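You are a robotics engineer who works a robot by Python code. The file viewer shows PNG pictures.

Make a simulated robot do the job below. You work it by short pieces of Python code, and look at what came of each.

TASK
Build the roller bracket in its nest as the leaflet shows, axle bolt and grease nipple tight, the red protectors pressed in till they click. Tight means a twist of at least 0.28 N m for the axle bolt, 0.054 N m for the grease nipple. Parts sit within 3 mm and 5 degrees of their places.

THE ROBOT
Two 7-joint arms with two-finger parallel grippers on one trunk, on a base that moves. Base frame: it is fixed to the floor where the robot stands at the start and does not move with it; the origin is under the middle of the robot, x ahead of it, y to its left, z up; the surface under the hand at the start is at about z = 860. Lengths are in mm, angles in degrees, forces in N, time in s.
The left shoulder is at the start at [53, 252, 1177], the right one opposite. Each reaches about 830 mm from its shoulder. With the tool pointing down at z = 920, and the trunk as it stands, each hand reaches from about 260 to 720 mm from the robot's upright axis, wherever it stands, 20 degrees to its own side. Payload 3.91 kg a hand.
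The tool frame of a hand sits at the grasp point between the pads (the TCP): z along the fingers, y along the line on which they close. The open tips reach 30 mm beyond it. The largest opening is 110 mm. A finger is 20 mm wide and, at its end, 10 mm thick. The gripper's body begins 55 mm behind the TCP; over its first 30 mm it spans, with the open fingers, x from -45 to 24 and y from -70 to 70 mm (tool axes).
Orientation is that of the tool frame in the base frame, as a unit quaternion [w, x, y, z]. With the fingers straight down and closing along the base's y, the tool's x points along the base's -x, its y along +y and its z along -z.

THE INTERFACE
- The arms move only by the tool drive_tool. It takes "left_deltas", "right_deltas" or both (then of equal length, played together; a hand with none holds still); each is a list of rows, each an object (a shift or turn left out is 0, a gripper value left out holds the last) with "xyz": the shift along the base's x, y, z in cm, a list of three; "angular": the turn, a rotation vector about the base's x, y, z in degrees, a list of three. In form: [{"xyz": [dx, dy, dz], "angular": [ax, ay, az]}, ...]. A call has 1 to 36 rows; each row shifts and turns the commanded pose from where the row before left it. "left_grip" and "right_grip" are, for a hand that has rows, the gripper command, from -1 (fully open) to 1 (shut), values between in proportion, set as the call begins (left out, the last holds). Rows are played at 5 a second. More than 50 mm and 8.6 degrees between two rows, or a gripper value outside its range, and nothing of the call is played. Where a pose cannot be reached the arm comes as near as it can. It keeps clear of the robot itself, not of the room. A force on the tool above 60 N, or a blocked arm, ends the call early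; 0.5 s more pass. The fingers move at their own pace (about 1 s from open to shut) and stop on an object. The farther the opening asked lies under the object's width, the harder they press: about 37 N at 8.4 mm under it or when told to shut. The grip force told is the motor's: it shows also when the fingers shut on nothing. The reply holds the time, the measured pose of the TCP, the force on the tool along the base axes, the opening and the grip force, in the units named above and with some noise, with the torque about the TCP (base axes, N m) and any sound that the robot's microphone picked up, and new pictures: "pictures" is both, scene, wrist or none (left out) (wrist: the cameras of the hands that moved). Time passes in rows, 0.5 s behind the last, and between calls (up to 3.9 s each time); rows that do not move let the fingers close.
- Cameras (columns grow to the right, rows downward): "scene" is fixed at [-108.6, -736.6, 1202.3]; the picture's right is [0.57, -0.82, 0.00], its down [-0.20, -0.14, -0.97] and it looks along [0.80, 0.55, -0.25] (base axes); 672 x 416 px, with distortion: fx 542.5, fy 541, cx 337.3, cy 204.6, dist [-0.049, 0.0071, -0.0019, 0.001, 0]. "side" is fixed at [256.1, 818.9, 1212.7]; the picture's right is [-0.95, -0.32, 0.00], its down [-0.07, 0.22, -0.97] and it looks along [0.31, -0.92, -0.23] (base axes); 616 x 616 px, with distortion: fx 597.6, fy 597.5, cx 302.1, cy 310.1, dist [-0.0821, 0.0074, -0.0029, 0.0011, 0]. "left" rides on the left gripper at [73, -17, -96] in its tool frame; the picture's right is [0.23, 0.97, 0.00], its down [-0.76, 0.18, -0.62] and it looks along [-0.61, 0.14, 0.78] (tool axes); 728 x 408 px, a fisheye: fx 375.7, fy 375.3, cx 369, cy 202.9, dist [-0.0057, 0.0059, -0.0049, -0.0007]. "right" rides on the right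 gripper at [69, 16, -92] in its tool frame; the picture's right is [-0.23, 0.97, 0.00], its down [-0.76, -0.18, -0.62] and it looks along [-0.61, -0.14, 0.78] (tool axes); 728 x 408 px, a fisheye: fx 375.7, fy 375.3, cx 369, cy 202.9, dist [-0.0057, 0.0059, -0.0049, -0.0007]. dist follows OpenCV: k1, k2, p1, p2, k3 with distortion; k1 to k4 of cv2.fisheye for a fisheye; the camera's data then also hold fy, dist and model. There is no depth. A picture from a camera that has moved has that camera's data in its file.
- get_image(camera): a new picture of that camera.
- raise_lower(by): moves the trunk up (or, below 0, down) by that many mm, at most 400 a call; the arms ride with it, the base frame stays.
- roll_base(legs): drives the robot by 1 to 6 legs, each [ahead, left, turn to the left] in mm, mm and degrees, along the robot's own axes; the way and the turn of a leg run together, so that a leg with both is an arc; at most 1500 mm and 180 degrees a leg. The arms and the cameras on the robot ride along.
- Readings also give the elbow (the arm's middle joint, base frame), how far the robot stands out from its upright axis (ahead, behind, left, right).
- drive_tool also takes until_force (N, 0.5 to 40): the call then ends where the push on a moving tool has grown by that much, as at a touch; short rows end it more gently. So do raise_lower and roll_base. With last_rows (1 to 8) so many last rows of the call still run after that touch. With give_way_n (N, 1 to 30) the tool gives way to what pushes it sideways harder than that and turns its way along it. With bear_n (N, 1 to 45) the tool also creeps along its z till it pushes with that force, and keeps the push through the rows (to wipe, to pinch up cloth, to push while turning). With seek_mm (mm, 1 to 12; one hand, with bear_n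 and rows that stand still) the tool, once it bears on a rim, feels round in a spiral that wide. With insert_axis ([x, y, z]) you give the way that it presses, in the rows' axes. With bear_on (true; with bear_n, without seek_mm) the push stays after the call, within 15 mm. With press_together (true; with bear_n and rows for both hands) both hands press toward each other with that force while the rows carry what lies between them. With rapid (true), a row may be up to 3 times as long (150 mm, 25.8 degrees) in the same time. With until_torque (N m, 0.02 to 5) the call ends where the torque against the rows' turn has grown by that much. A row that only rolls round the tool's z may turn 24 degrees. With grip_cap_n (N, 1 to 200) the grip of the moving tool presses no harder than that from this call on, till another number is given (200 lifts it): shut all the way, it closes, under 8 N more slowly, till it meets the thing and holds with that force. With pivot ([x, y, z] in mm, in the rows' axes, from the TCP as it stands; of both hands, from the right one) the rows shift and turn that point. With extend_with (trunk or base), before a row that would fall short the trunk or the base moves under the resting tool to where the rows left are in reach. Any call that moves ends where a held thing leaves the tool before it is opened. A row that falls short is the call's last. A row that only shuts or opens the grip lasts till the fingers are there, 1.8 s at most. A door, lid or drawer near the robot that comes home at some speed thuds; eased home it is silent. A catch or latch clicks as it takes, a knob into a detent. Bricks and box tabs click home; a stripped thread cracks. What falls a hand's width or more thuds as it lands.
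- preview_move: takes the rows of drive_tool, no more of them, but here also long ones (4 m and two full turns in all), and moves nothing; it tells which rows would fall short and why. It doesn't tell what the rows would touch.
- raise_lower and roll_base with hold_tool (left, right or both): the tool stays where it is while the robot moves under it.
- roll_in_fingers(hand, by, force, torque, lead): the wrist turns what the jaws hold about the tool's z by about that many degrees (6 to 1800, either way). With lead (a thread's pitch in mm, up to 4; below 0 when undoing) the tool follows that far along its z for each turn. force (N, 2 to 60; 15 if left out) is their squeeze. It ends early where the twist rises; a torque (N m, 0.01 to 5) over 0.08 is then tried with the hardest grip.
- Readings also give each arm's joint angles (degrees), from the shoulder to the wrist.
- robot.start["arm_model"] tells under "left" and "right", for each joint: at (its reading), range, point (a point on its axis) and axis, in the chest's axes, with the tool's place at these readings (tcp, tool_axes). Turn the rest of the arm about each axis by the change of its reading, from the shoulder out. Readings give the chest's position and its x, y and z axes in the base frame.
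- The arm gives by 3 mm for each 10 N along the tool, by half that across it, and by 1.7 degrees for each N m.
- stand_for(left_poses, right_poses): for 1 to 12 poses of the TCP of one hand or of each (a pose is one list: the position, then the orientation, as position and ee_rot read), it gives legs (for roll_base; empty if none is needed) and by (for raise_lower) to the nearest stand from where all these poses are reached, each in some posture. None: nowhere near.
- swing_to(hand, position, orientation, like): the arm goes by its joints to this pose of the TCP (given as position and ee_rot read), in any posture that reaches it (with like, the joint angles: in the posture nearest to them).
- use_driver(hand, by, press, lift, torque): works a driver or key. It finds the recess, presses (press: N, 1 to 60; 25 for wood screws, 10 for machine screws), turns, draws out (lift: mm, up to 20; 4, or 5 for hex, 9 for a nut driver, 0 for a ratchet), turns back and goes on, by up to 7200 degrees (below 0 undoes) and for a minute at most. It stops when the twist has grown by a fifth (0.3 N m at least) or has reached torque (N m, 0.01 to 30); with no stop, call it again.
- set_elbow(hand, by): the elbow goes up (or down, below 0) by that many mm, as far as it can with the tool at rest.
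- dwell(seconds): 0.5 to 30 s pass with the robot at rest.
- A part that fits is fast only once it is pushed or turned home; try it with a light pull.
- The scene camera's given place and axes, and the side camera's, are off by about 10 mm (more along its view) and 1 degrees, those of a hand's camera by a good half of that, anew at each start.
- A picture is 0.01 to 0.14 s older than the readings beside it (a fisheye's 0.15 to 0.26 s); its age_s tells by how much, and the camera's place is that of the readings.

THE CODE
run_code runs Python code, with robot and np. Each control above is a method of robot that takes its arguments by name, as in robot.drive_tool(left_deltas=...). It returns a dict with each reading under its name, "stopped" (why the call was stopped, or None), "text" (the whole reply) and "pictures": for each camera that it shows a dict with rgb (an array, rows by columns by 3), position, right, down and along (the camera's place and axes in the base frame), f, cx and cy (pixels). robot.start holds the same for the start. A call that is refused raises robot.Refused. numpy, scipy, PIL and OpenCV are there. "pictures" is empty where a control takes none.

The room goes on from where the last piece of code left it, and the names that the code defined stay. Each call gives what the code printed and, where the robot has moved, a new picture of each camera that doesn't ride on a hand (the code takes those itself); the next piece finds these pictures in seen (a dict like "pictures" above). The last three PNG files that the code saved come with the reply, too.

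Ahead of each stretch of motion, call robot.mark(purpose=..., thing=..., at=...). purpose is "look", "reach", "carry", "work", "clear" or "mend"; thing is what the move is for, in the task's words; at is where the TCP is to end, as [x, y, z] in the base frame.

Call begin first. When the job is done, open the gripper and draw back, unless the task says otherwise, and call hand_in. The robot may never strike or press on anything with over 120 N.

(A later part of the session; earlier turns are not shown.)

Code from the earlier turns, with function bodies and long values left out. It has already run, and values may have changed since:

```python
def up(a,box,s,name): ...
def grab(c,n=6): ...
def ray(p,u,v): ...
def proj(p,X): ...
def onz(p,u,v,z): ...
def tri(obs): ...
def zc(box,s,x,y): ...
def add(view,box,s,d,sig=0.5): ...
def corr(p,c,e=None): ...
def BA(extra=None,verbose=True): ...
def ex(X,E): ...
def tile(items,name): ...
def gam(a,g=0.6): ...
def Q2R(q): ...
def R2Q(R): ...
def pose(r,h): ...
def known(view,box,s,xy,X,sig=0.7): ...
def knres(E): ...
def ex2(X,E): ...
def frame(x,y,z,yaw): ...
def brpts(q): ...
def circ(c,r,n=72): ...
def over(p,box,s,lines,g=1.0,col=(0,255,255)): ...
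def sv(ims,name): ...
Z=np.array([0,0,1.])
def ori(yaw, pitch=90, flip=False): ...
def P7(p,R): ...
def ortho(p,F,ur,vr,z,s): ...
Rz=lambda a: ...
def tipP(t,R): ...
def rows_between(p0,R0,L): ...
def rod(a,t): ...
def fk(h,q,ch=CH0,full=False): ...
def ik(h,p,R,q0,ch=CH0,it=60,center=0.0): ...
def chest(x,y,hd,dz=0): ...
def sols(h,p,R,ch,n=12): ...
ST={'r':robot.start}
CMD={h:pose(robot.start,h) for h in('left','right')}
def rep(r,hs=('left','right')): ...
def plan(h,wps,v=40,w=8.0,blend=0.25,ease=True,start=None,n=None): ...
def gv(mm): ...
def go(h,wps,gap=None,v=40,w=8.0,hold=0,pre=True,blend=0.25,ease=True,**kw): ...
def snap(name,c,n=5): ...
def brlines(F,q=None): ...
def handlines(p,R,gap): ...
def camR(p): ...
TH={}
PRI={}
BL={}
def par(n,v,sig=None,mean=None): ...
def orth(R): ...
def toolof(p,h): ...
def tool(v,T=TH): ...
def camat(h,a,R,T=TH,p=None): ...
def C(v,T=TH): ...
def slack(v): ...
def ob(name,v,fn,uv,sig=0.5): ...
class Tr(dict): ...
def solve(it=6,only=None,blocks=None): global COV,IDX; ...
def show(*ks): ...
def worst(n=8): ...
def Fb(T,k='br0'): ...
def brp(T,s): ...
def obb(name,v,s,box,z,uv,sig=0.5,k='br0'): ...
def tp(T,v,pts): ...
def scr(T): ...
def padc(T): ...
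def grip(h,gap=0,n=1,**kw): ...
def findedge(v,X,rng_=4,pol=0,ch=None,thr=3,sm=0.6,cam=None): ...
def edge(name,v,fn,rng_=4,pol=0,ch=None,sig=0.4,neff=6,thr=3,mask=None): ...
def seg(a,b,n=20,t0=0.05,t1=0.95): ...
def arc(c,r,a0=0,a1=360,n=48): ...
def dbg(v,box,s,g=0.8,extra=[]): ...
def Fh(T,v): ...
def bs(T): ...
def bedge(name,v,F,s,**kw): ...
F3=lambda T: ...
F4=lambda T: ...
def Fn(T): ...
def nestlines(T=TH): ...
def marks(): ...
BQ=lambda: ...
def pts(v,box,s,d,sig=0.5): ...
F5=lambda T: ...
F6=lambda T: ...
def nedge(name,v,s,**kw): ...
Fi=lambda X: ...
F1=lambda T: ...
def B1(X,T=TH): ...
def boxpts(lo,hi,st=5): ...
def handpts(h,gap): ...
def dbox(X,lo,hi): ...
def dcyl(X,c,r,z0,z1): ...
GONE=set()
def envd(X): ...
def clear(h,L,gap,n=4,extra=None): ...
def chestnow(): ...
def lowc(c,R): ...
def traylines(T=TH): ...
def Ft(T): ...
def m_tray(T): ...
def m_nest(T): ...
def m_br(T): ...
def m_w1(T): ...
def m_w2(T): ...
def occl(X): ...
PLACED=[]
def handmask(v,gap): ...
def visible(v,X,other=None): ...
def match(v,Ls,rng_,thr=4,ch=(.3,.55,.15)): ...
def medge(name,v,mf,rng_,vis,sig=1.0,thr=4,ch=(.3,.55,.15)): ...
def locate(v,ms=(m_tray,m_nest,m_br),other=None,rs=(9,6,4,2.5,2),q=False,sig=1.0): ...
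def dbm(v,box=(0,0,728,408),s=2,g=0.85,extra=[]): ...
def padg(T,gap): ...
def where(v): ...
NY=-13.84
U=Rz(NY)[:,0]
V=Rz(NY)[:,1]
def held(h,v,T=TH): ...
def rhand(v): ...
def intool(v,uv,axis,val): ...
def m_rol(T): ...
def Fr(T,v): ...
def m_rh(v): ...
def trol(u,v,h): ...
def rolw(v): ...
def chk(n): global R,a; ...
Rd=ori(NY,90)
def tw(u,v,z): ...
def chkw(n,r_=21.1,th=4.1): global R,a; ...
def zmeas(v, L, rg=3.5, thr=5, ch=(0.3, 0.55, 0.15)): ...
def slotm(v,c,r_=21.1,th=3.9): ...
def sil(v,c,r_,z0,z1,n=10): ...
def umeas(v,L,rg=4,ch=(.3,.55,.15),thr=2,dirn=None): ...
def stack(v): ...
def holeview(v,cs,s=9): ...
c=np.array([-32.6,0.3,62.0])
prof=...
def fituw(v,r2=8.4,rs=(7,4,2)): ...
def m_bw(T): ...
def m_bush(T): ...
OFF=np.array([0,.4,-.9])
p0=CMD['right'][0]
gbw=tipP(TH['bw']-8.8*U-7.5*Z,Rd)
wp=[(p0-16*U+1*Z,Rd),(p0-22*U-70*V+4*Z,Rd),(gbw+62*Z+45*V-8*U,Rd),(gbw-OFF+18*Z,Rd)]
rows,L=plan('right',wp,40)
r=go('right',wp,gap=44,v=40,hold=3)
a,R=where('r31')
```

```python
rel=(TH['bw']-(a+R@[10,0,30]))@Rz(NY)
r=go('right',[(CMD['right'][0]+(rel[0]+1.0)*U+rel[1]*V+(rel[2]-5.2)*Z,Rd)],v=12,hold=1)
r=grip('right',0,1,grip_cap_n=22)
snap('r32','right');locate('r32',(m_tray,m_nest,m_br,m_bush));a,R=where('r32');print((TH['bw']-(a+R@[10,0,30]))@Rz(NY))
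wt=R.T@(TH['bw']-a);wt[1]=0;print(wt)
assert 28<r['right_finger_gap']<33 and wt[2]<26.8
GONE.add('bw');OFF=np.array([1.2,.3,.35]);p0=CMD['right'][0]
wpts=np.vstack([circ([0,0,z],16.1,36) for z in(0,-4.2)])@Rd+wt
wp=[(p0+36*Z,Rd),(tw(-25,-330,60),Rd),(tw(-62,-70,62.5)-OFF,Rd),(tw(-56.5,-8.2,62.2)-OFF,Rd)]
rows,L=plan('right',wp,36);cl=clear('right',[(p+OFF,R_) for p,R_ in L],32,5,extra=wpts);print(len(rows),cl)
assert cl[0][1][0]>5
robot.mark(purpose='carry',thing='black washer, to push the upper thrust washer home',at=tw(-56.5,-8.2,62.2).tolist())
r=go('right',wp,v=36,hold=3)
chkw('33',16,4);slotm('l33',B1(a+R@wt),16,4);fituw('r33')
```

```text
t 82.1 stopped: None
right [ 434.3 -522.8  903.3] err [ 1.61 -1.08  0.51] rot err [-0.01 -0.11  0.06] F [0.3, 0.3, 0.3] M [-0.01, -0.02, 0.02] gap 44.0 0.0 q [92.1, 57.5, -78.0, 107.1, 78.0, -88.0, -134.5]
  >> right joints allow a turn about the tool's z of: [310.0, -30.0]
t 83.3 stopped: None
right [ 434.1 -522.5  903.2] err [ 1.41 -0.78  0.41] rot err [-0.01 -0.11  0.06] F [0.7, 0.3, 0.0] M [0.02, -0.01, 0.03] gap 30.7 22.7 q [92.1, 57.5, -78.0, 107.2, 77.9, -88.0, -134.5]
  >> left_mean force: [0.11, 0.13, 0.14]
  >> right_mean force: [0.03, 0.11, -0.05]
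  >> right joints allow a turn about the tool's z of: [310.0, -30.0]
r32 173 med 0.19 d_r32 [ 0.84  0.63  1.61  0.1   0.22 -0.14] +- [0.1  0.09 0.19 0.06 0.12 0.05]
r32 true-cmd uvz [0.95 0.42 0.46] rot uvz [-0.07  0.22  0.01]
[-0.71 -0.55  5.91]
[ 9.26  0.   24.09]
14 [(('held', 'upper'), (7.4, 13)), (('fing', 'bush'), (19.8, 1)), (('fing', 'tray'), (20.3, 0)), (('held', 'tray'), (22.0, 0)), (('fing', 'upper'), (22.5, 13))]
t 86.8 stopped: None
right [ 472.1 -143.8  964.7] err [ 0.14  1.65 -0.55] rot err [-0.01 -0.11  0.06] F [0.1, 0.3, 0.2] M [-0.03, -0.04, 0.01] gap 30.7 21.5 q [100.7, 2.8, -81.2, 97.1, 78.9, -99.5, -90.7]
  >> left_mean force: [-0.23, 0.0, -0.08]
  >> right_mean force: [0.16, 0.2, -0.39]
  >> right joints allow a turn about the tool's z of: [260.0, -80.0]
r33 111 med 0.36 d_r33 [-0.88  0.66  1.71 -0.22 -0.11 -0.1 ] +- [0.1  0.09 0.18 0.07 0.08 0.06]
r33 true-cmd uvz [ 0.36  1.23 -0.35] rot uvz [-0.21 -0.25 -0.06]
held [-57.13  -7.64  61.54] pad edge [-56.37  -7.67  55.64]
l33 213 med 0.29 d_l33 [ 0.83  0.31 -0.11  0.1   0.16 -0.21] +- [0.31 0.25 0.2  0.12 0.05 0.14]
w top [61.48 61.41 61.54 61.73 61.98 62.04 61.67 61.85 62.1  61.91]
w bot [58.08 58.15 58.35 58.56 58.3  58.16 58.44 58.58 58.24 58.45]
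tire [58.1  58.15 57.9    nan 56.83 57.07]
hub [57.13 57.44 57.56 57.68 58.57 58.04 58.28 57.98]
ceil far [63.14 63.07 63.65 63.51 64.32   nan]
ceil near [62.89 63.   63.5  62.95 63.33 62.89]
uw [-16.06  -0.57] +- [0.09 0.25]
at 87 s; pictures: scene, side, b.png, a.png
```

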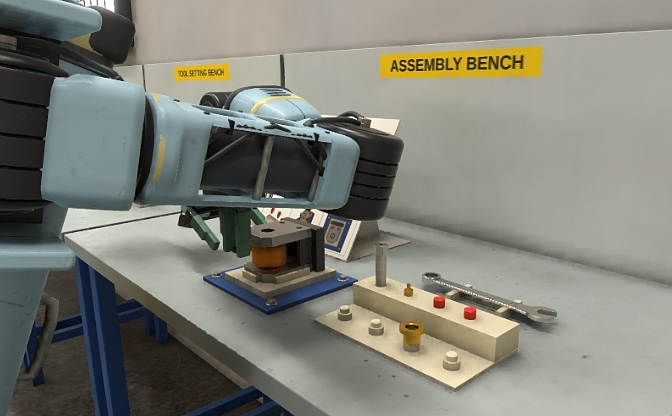

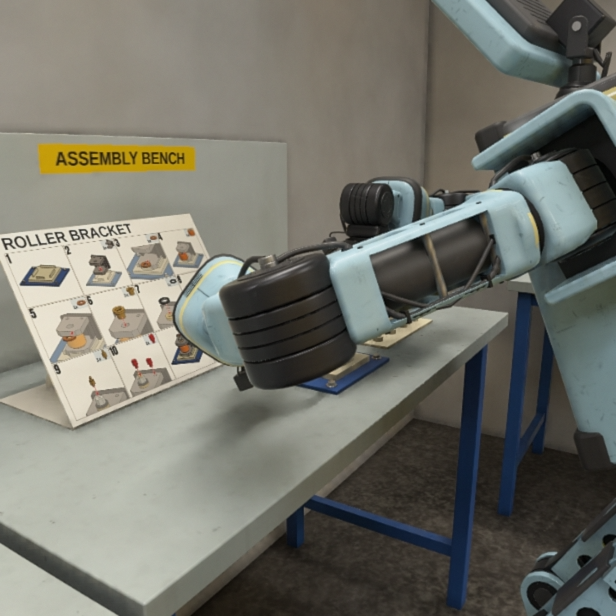

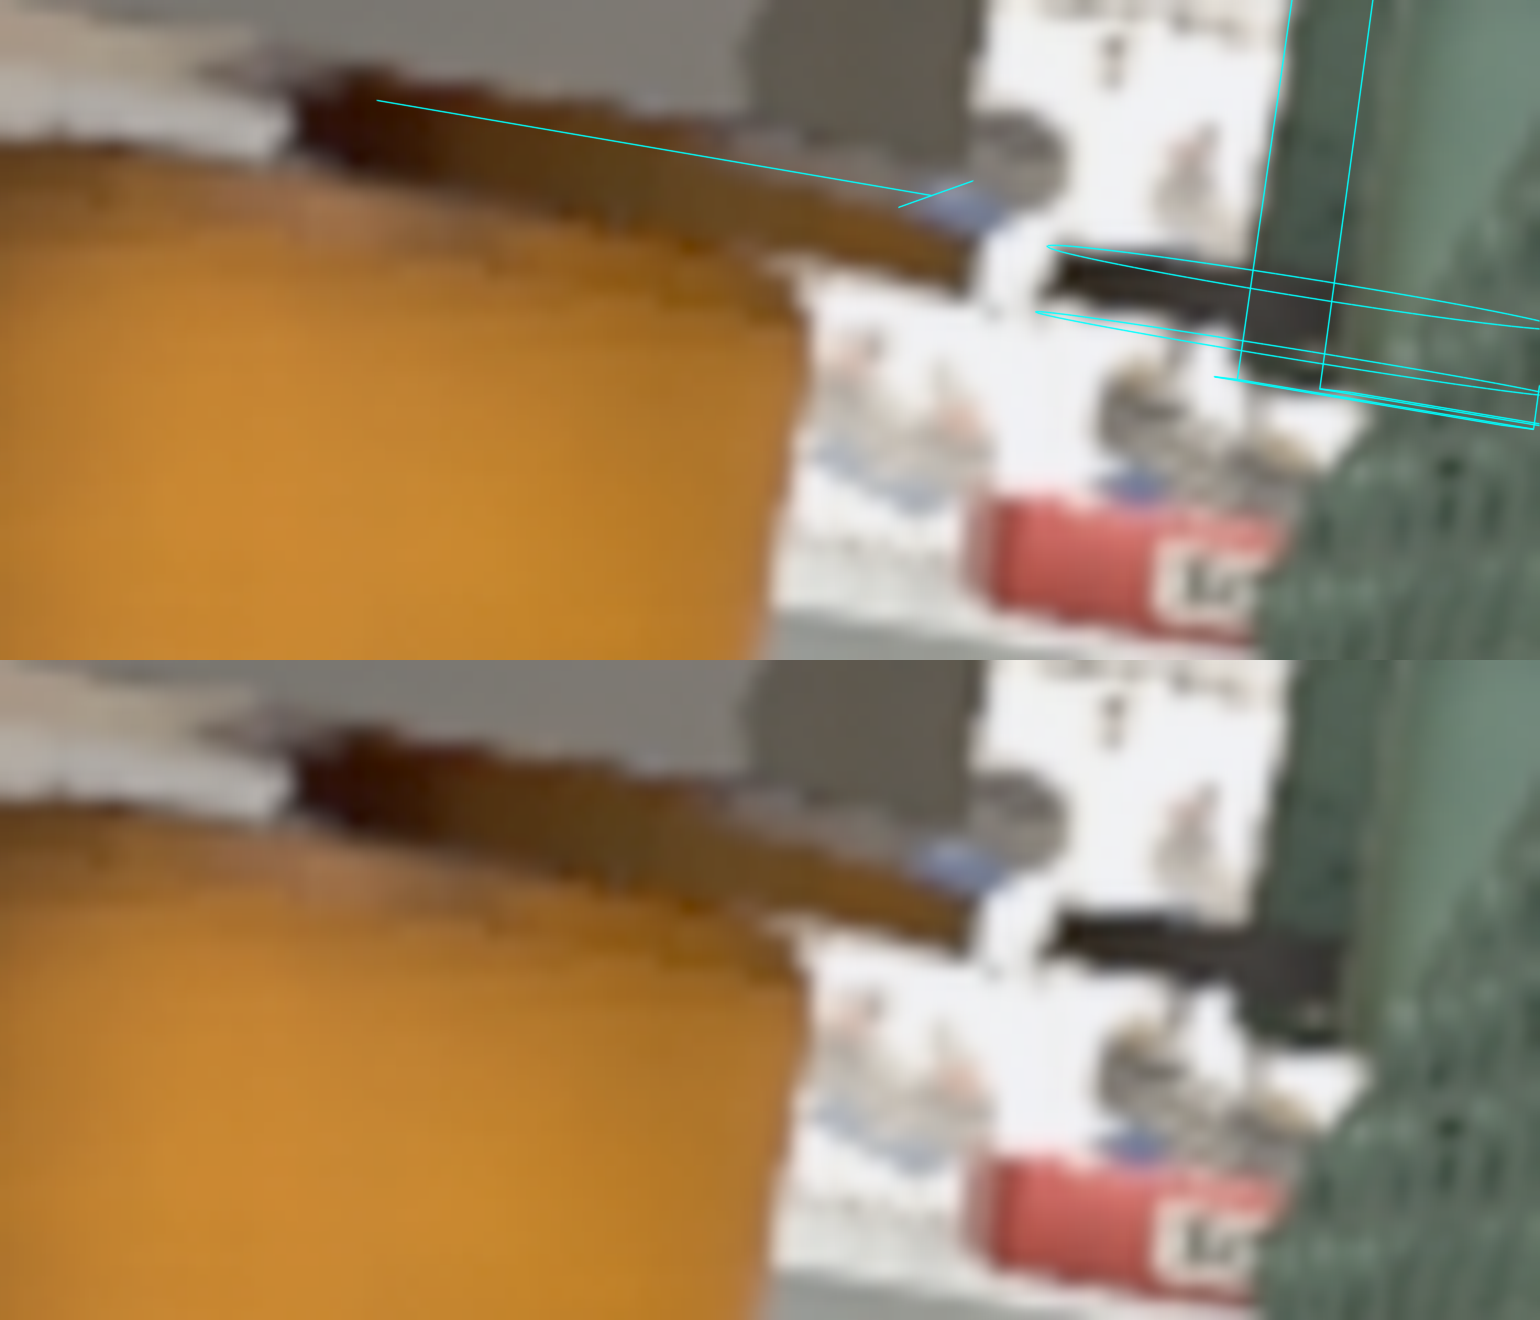

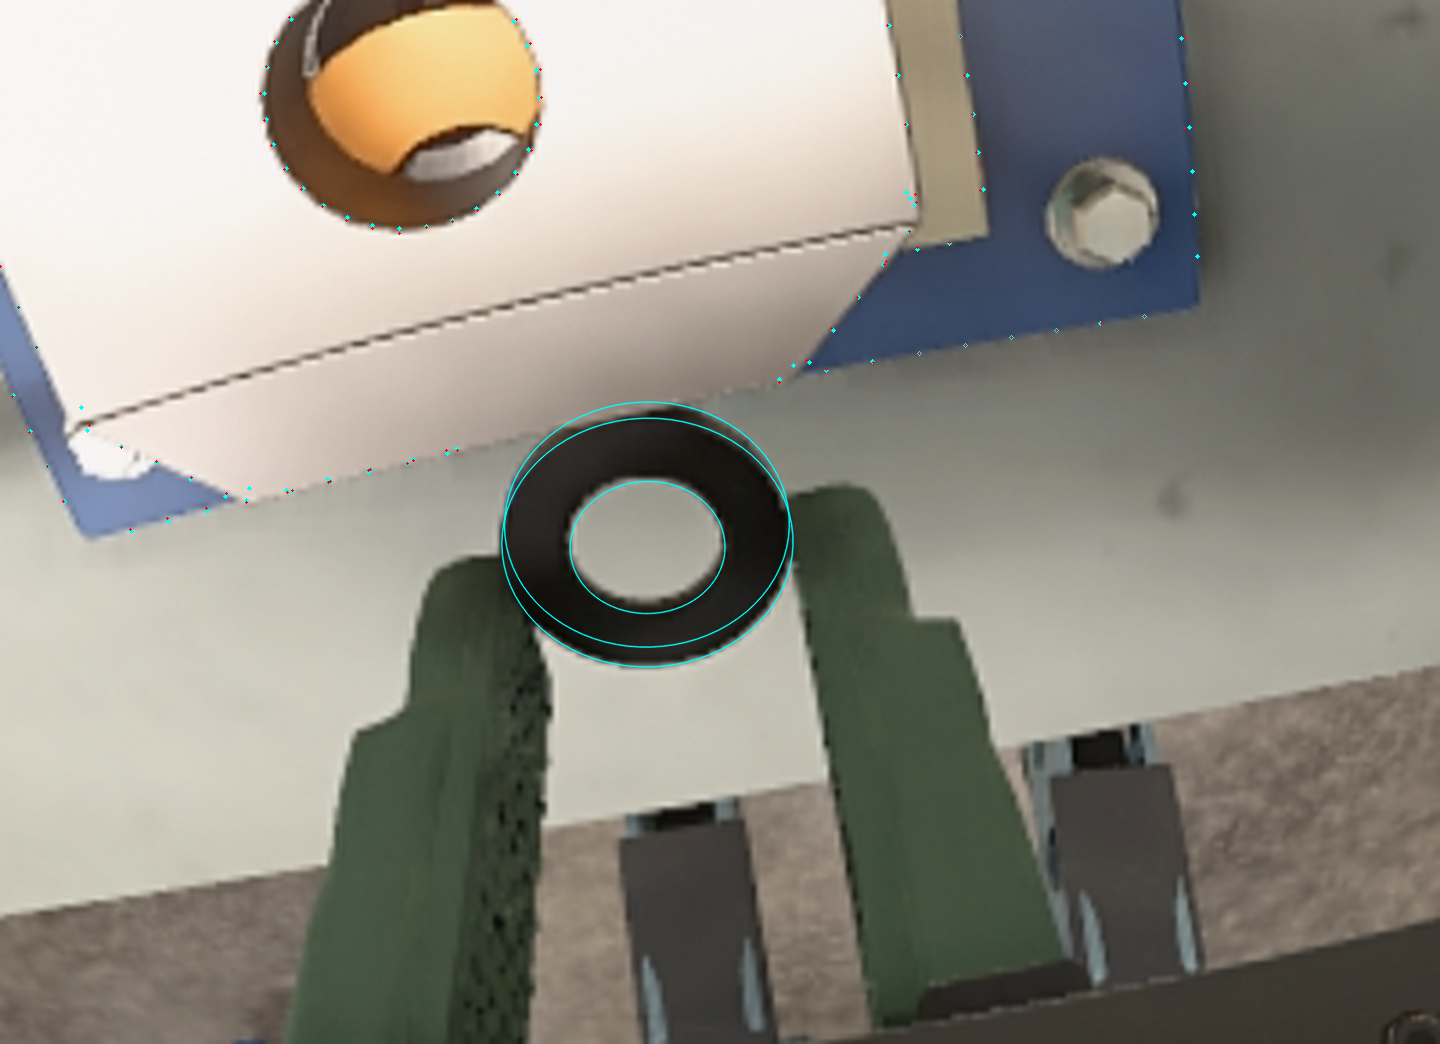

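```python
c0=np.array([-16.0,-0.9]);goal=np.array([0.3,0.3]);d=(goal-c0)/np.linalg.norm(goal-c0)
b=B1(a+R@wt);p0=CMD['right'][0]
def pp(c,dz=0.2): return p0+(c[0]-b[0])*U+(c[1]-b[1])*V+dz*Z
s0=c0-38.6*d;s1=goal-(37.1+5.5)*d
robot.mark(purpose='work',thing='upper thrust washer, pushed home with the black washer',at=pp(goal-37.1*d).tolist())
r=go('right',[(pp(s0),Rd),(pp(s1),Rd)],v=3,blend=0.1,hold=2,until_force=2.5)
chkw('34',16,4);slotm('l34',B1(a+R@wt),16,4);stack('l34')
TH['uw']=B1(a+R@wt)[:2]+37.1*d;fituw('r34')
cs=lambda c:[([*c,62.1],8.4),([*c,62.1],21.1),([0,0,78.4],11.4)]
sv([holeview('r33',cs([-16.06,-.57]),8),holeview('r34',cs(TH['uw']),8)],'a.png')
```

```text
t 89.0 stopped: None
right [ 487.4 -143.8  966.2] err [-0.22  0.55  0.75] rot err [-0.01 -0.11  0.06] F [0.8, 0.1, -0.1] M [0.0, -0.01, -0.02] gap 30.7 21.4 q [101.1, 1.8, -81.0, 93.4, 78.8, -99.2, -93.5]
  >> left_mean force: [-0.14, 0.01, 0.11]
  >> right_mean force: [0.16, 0.4, 0.41]
  >> right joints allow a turn about the tool's z of: [270.0, -80.0]
r34 121 med 0.32 d_r34 [-0.6   0.59 -0.2  -0.15 -0.17 -0.18] +- [0.09 0.09 0.15 0.06 0.11 0.07]
r34 true-cmd uvz [0.31 0.25 0.09] rot uvz [-0.18 -0.14 -0.02]
held [-42.28  -3.8   62.16] pad edge [-41.53  -3.82  56.26]
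l34 196 med 0.3 d_l34 [ 0.94  0.22 -0.    0.22  0.16 -0.26] +- [0.32 0.25 0.22 0.13 0.05 0.14]
w top [62.48 62.54 62.67 62.72 62.29 62.35 62.59 62.89   nan 62.95]
w bot [58.56 58.63 58.76 58.97 59.18 59.32 58.91 59.05 59.06 58.92]
tire [58.29 58.09 57.84 57.12 57.48 57.53]
hub [57.44 57.26 57.92 57.56 57.56 57.68 57.32 57.92]
ceil far [64.07 63.79 63.51 64.31 64.03 64.63]
ceil near [61.59 61.49 61.56 63.88 63.49 63.91]
l34 roller front/back [0.86, 1.69] lower washer [-0.1, -0.39]
uw [-5.3   0.85] +- [0.1 0.1]
at 89 s; pictures: scene, side, b.png, a.png
```

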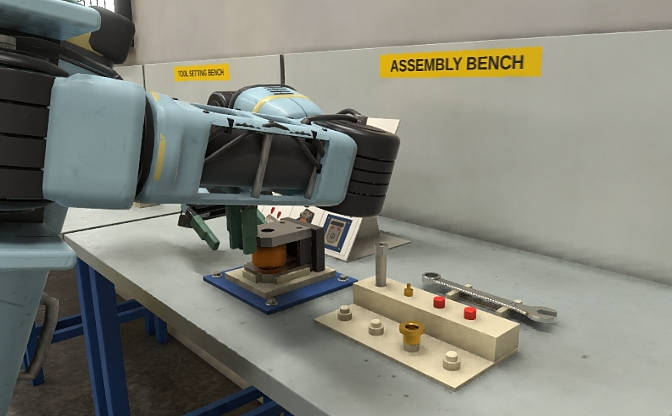

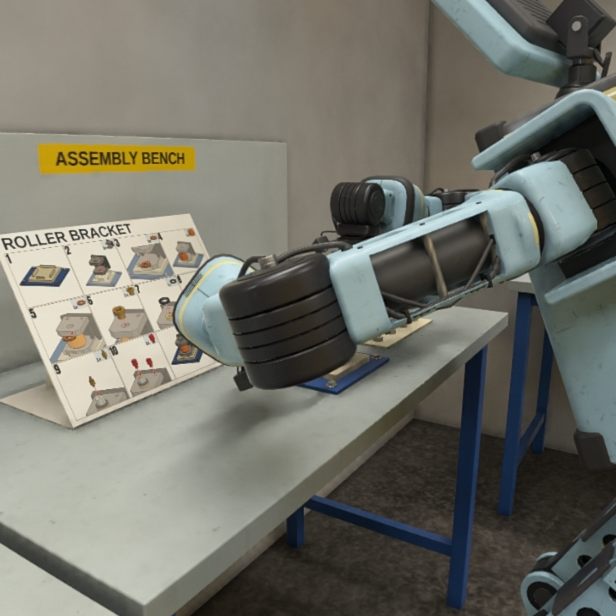

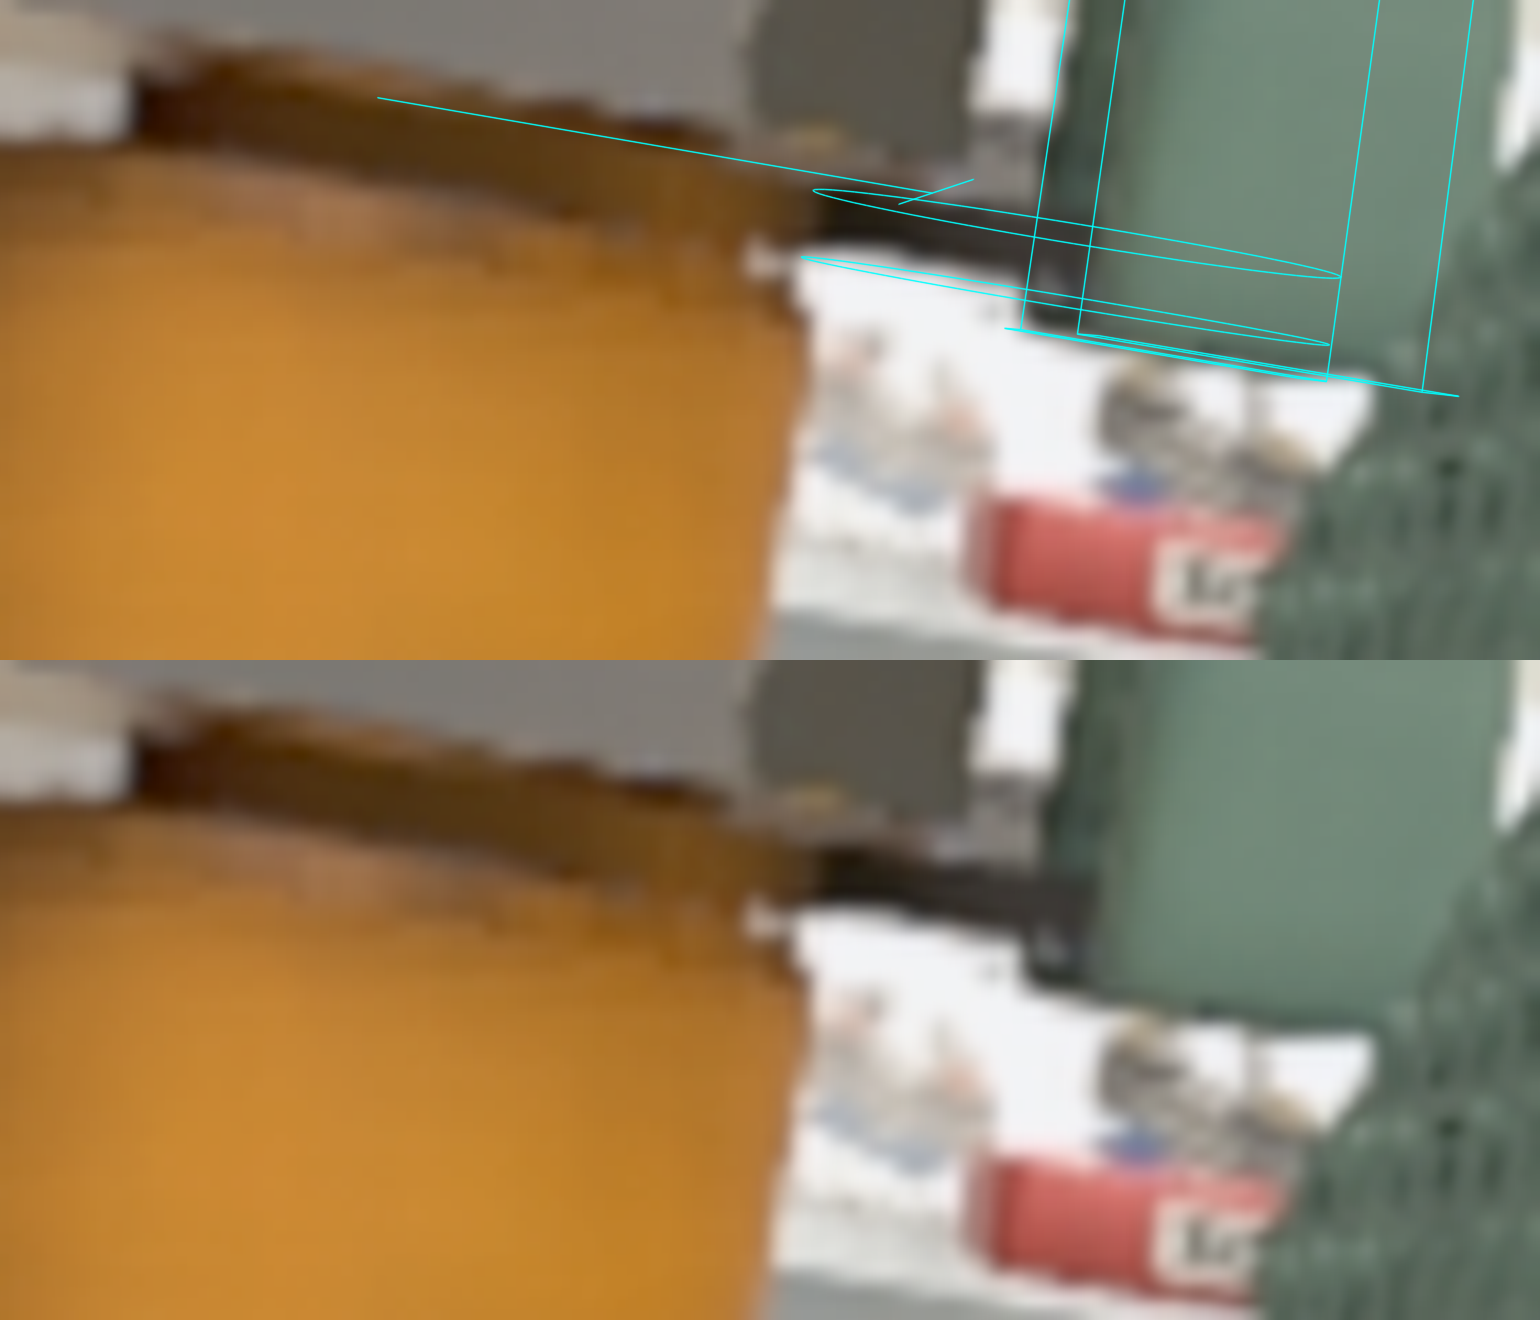

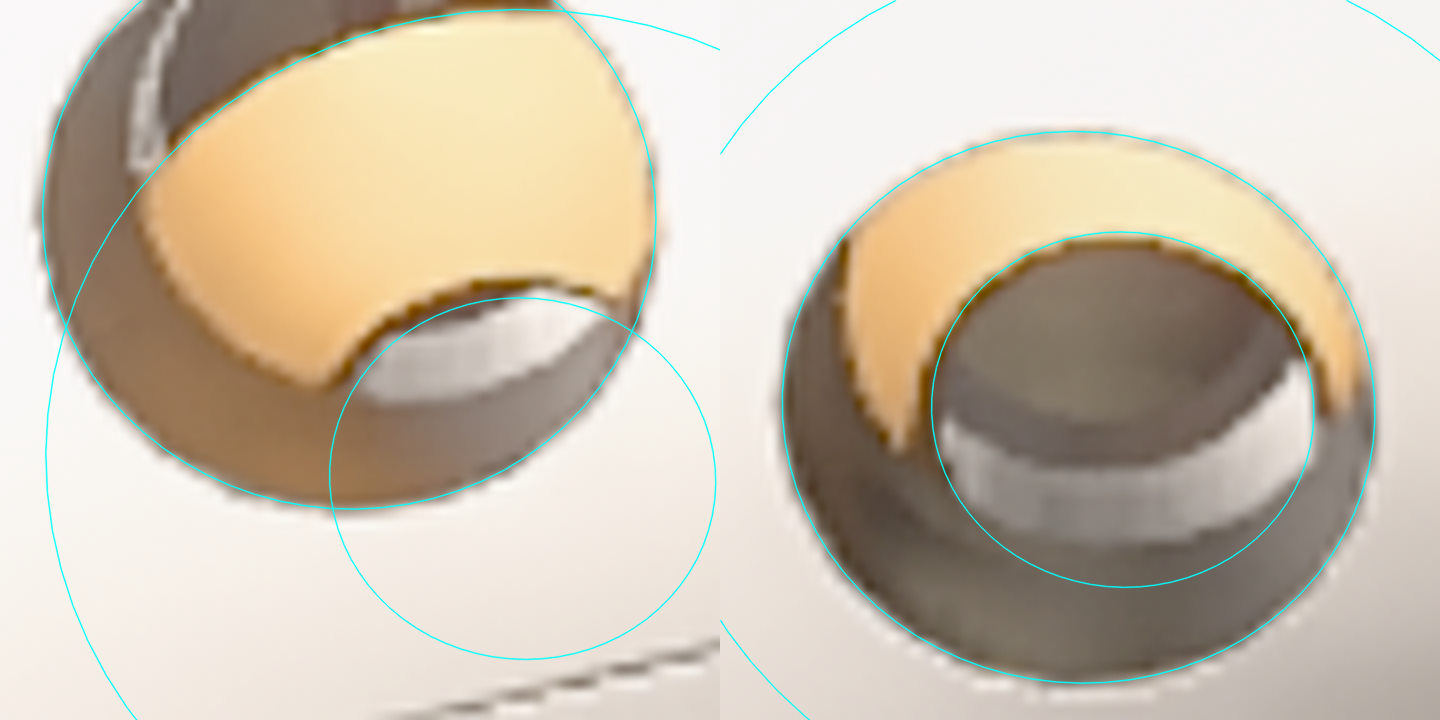

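```python
b=B1(a+R@wt);p0=CMD['right'][0]
r=go('right',[(pp([-43.6,-1.5],-.2),Rd),(pp([-43.2,3.4],-.2),Rd),(pp([-36.8,3.0],-.2),Rd)],v=2.5,blend=0.15,hold=2,until_force=2.5)
chkw('35',16,4);stack('l35')
TH['uw']=np.array([0.,0.5]);fituw('r35',8.7,(4,2))
print('upper washer rim',[umeas('l35',L) for L in sil('l35',np.zeros(3),21.1,58.8,61.5,4)])
cs=lambda c:[([*c,62.1],8.7),([0,0,63],11.3),([0,0,78.4],11.4)]
sv([holeview('r35',[],8),holeview('r35',cs([0,0]),8)],'a.png')
```

```text
t 91.2 stopped: None
right [ 495.2 -139.3  965.2] err [ 0.63 -0.25 -0.05] rot err [-0.01 -0.11  0.06] F [0.0, 0.4, -0.8] M [0.01, -0.02, 0.01] gap 30.7 21.6 q [101.3, 0.6, -81.0, 91.1, 78.6, -99.0, -94.6]
  >> left_mean force: [0.25, 0.07, -0.34]
  >> right_mean force: [0.34, -0.13, -0.29]
  >> right joints allow a turn about the tool's z of: [270.0, -70.0]
r35 116 med 0.2 d_r35 [ 0.67  0.53  0.5  -0.04 -0.07 -0.08] +- [0.1  0.08 0.15 0.06 0.11 0.07]
r35 true-cmd uvz [ 0.74 -0.55  0.04] rot uvz [-0.16 -0.14 -0.04]
held [-36.37   2.21  61.91] pad edge [-35.61   2.19  56.  ]
l35 185 med 0.31 d_l35 [ 1.11  0.18  0.18  0.3   0.2  -0.35] +- [0.34 0.26 0.22 0.14 0.06 0.15]
l35 roller front/back [0.87, 1.72] lower washer [-0.06, -0.33]
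uw [-0.3  -0.37] +- [0.12 0.11]
upper washer rim [-0.55, -0.1]
at 91 s; pictures: scene, side, b.png, a.png
```

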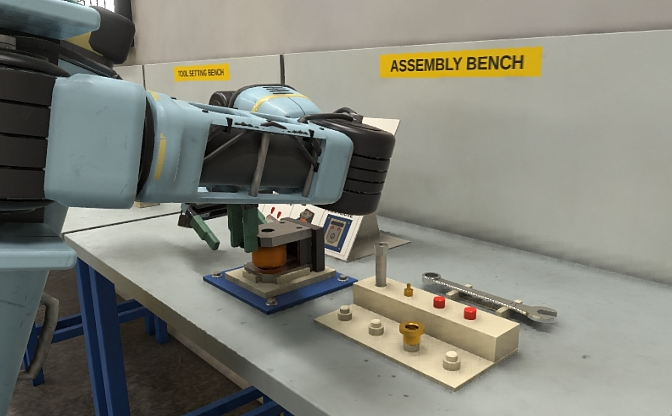

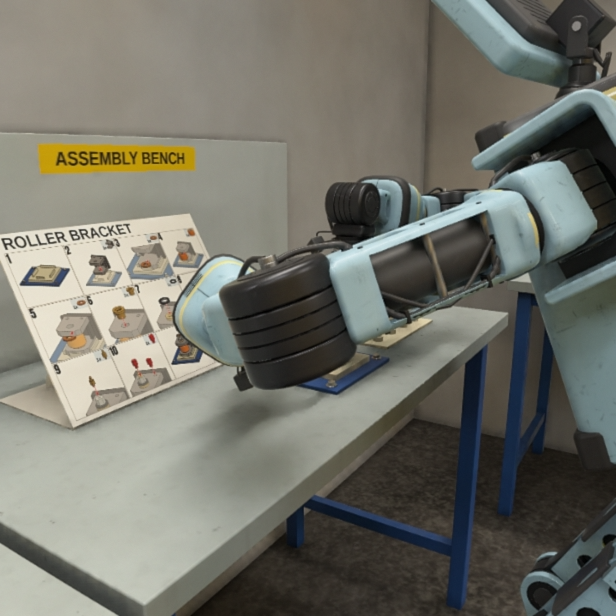

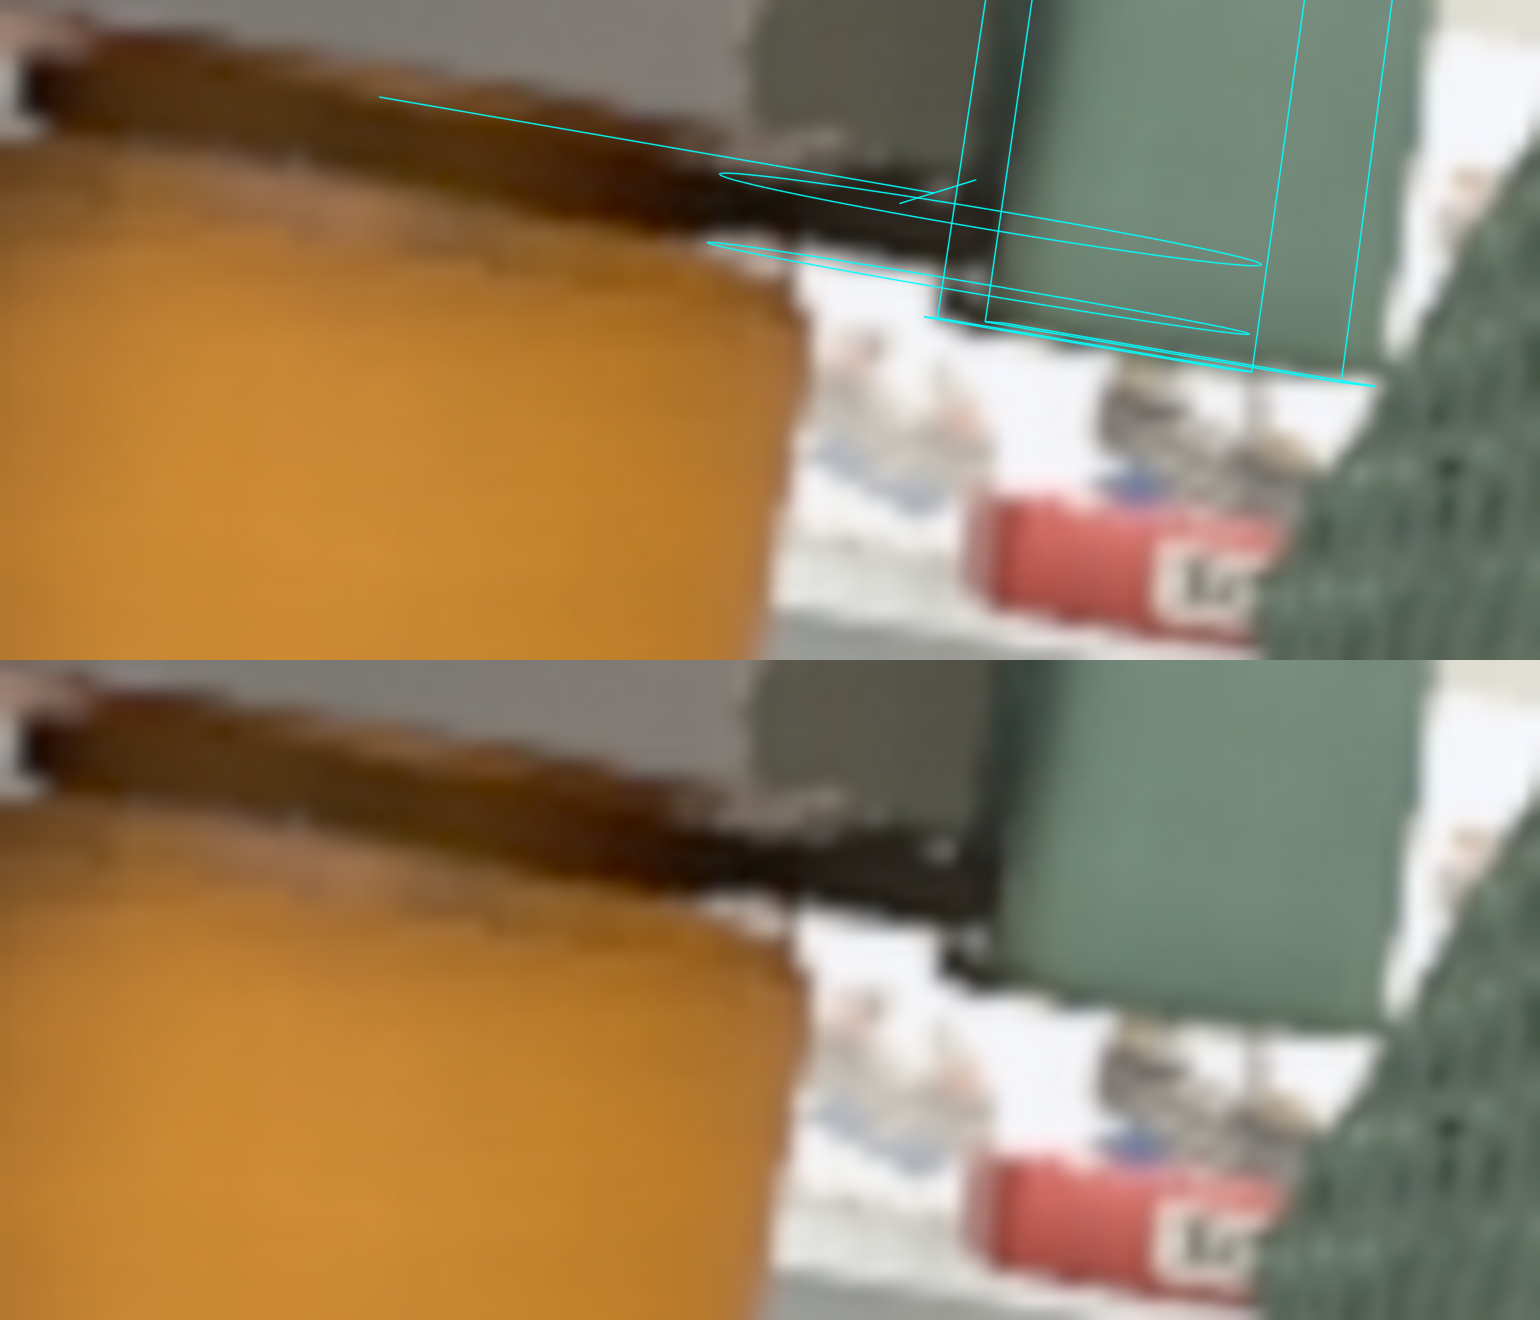

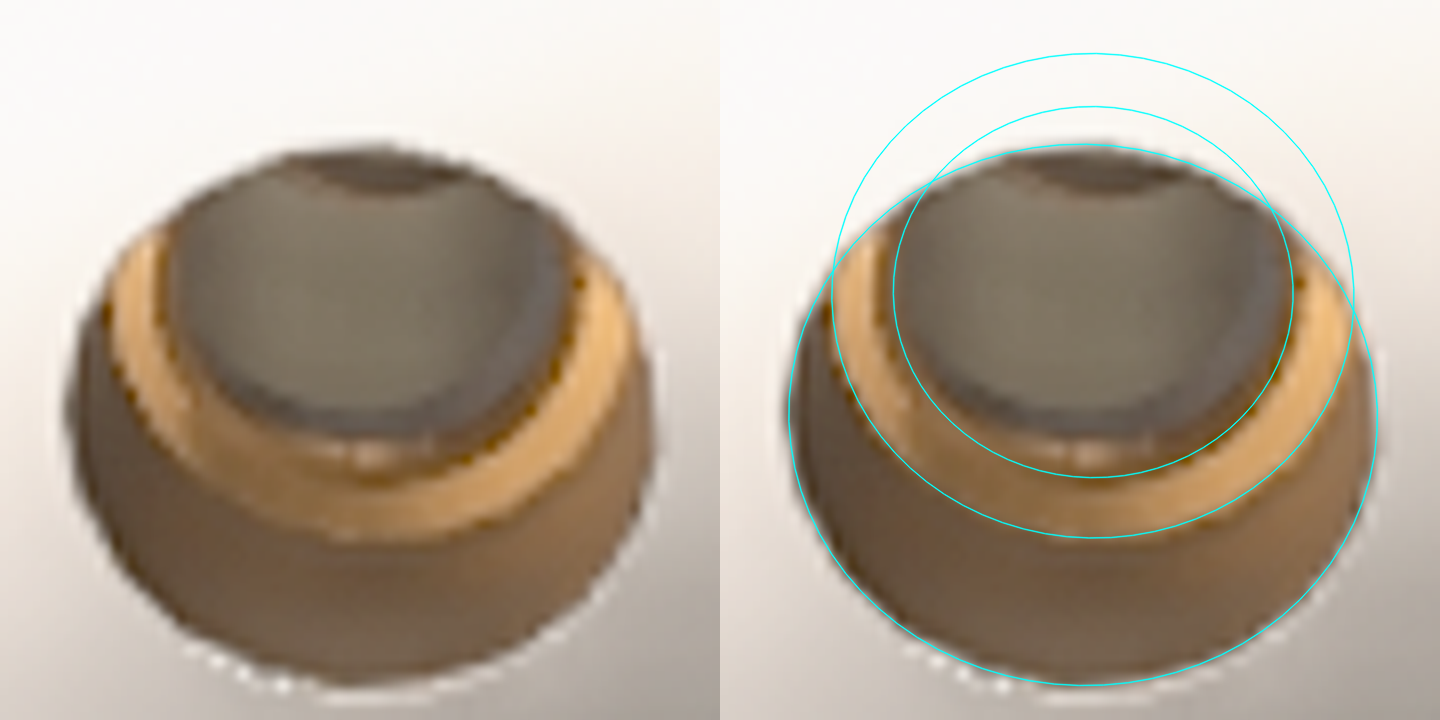

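```python
from scipy.spatial import cKDTree
PLACED.append(([0,0,0],21.1,58,62))
def plan2(wl,wr,v=38,w=8,dl=0,dr=0,vl=None,vr=None):
    _,Ll=plan('left',wl,vl or v,w);_,Lr=plan('right',wr,vr or v,w)
    Ll=[CMD['left']]*dl+Ll;Lr=[CMD['right']]*dr+Lr;n=max(len(Ll),len(Lr))
    Ll+=[Ll[-1]]*(n-len(Ll));Lr+=[Lr[-1]]*(n-len(Lr));return Ll,Lr
def hh(Ll,Lr,gl,gr):
    A=np.vstack(list(handpts('left',gl).values()));B=np.vstack(list(handpts('right',gr).values()))
    return [int(cKDTree(A@a[1].T+a[0]).query(B@b[1].T+b[0])[0].min()) for a,b in zip(Ll,Lr)]
def args2(Ll,Lr,hold=0):
    z=[{'xyz':[0,0,0]}]*hold;return dict(left_deltas=rows_between(*CMD['left'],Ll)+z,right_deltas=rows_between(*CMD['right'],Lr)+z)
def go2(Ll,Lr,hold=0,**kw):
    t=robot.preview_move(**args2(Ll,Lr))['text'];assert 'every row is in reach' in t,t
    r=robot.drive_tool(**args2(Ll,Lr,hold),**kw);CMD['left']=Ll[-1];CMD['right']=Lr[-1];rep(r);return r
RL=ori(-72,50,True)
gb=TH['bush']-4.4*Z-RL@[10,0,30]
print(gb,ik('left',gb,RL,ST['r']['left_joint angles'],chestnow(),100,1)[:3])
p0=CMD['right'][0];pl0=CMD['left'][0]
park=np.array([395,-640,975.])
wr=[(p0-26*U,Rd),(p0-32*U-80*V+4*Z,Rd),(park,Rd)]
wl=[(pl0+62*Z-25*U,ori(NY-78,42,True)),(F1(TH)([-45,-90,128]),ori(-78,50,True)),(gb+48*Z+25*V,RL),(gb+20*Z,RL)]
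Ll,Lr=plan2(wl,wr,dl=2)
print(len(Ll),hh(Ll,Lr,110,31),clear('left',Ll[:6],110,3),clear('left',Ll,44,4),clear('right',Lr,31,4,extra=wpts),sep='\n')
print(robot.preview_move(**args2(Ll,Lr))['text'])
sv([over(C('r10'),(590,100,690,195),7,[circ(TH['bush'],16),circ(TH['bush']-5.3*Z,16),circ(TH['bush']-20.5*Z,10.9)]),over(C('sc0'),(392,312,432,357),16,[circ(TH['bush'],16),circ(TH['bush']-5.3*Z,16),circ(TH['bush']-20.5*Z,10.9)])],'a.png')
```

```text
[ 454.06 -451.64  920.96] (array([ 89.97,  -8.67, -84.06,  80.09,  43.56, -61.28,  36.46]), np.float64(4.883082623776492e-05), np.float64(14.331240501946407))
18
[59, 71, 101, 123, 133, 133, 130, 127, 125, 123, 123, 123, 124, 127, 129, 124, 123, 117]
[(('fing', 'back'), (35.2, 5)), (('fing', 'nest'), (36.2, 1)), (('fing', 'upper'), (38.6, 5))]
[(('fing', 'upper'), (16.0, 6)), (('fing', 'bush'), (16.7, 17)), (('fing', 'tray'), (21.9, 17)), (('fing', 'r1'), (30.6, 17))]
[(('held', 'upper'), (0.7, 0)), (('fing', 'upper'), (15.2, 0)), (('held', 'lower'), (42.7, 0)), (('fing', 'lower'), (43.7, 0))]
every row is in reach
at 91 s; pictures: scene, side, a.png
```

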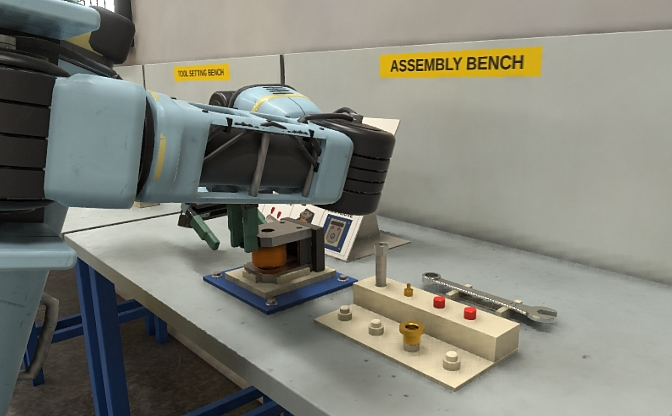

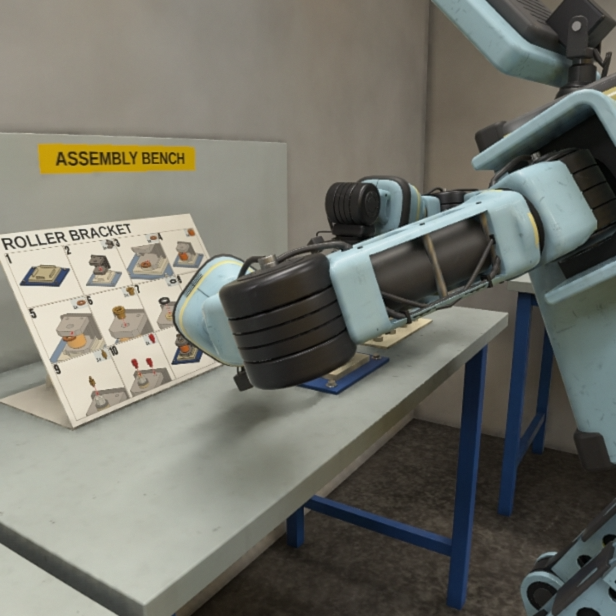

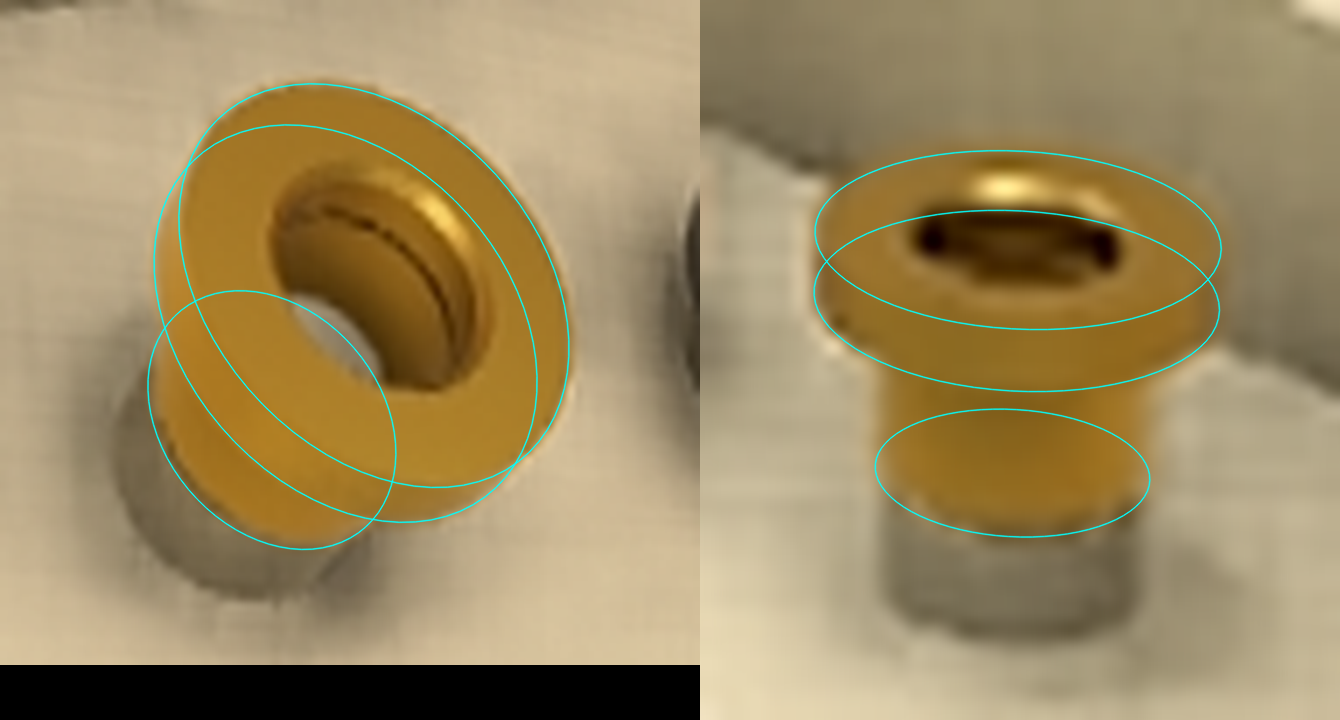

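```python
wl=[(pl0+72*Z-30*U,ori(NY-78,42,True)),(F1(TH)([-50,-90,138]),ori(-78,50,True)),(gb+50*Z+25*V,RL),(gb+20*Z,RL)]
Ll,Lr=plan2(wl,wr,dl=1)
Lr=[(p0-4*U,Rd),(p0-11*U,Rd),(p0-21*U,Rd)]+Lr[1:];Ll=[CMD['left']]*2+Ll
print([B1(p+R_@wt).round().tolist() for p,R_ in Lr[:6]],clear('left',Ll,44,2),min(hh(Ll,Lr,60,31)))
robot.mark(purpose='reach',thing='flanged bush',at=gb.tolist())
r=go2(Ll,Lr,3,left_grip=gv(46))
snap('l36','left');snap('r36','right');snap('sc36','scene');snap('sd36','side')
locate('l36',(m_tray,m_bush),other=rhand('r36'));a,R=where('l36')
Hd=Rz(-72);print((TH['bush']-(a+R@[10,0,30]))@Hd)
sv(dbm('l36',extra=handlines(a,R,46)[:4]),'a.png')
```

```text
[[-41.0, 3.0, 62.0], [-48.0, 3.0, 62.0], [-58.0, 3.0, 62.0], [-64.0, -7.0, 62.0], [-67.0, -43.0, 64.0], [-67.0, -79.0, 66.0]] [(('fing', 'bush'), (16.7, 19)), (('fing', 'tray'), (21.9, 19))] 64
t 95.9 stopped: None
left [ 452.1 -449.8  940. ] err [-1.96  1.84 -0.96] rot err [-0.34 -0.03 -0.35] F [-0.4, 0.1, 0.1] M [0.01, -0.03, -0.01] gap 45.8 0.0 q [96.7, -8.0, -89.1, 81.8, 48.7, -58.2, 41.2]
right [ 395.6 -639.8  975.3] err [0.6 0.2 0.3] rot err [-0.01 -0.11  0.06] F [-0.6, -0.6, -0.2] M [-0.01, 0.04, 0.0] gap 30.7 21.3 q [96.7, 70.5, -72.3, 101.3, 85.4, -93.7, -153.5]
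  >> left_mean force: [-0.22, -0.53, 0.18]
  >> right_mean force: [0.01, -0.23, -0.11]
  >> left joints allow a turn about the tool's z of: [140.0, -130.0]
  >> right joints allow a turn about the tool's z of: [320.0, -20.0]
l36 136 med 0.13 d_l36 [-1.18  2.1  -0.45  0.01  0.22 -0.11] +- [0.17 0.35 0.22 0.07 0.1  0.1 ]
l36 true-cmd uvz [-2.54  1.78 -2.16] rot uvz [-0.38 -0.13 -0.36]
[  2.65   1.34 -13.52]
at 96 s; pictures: scene, side, a.png
```

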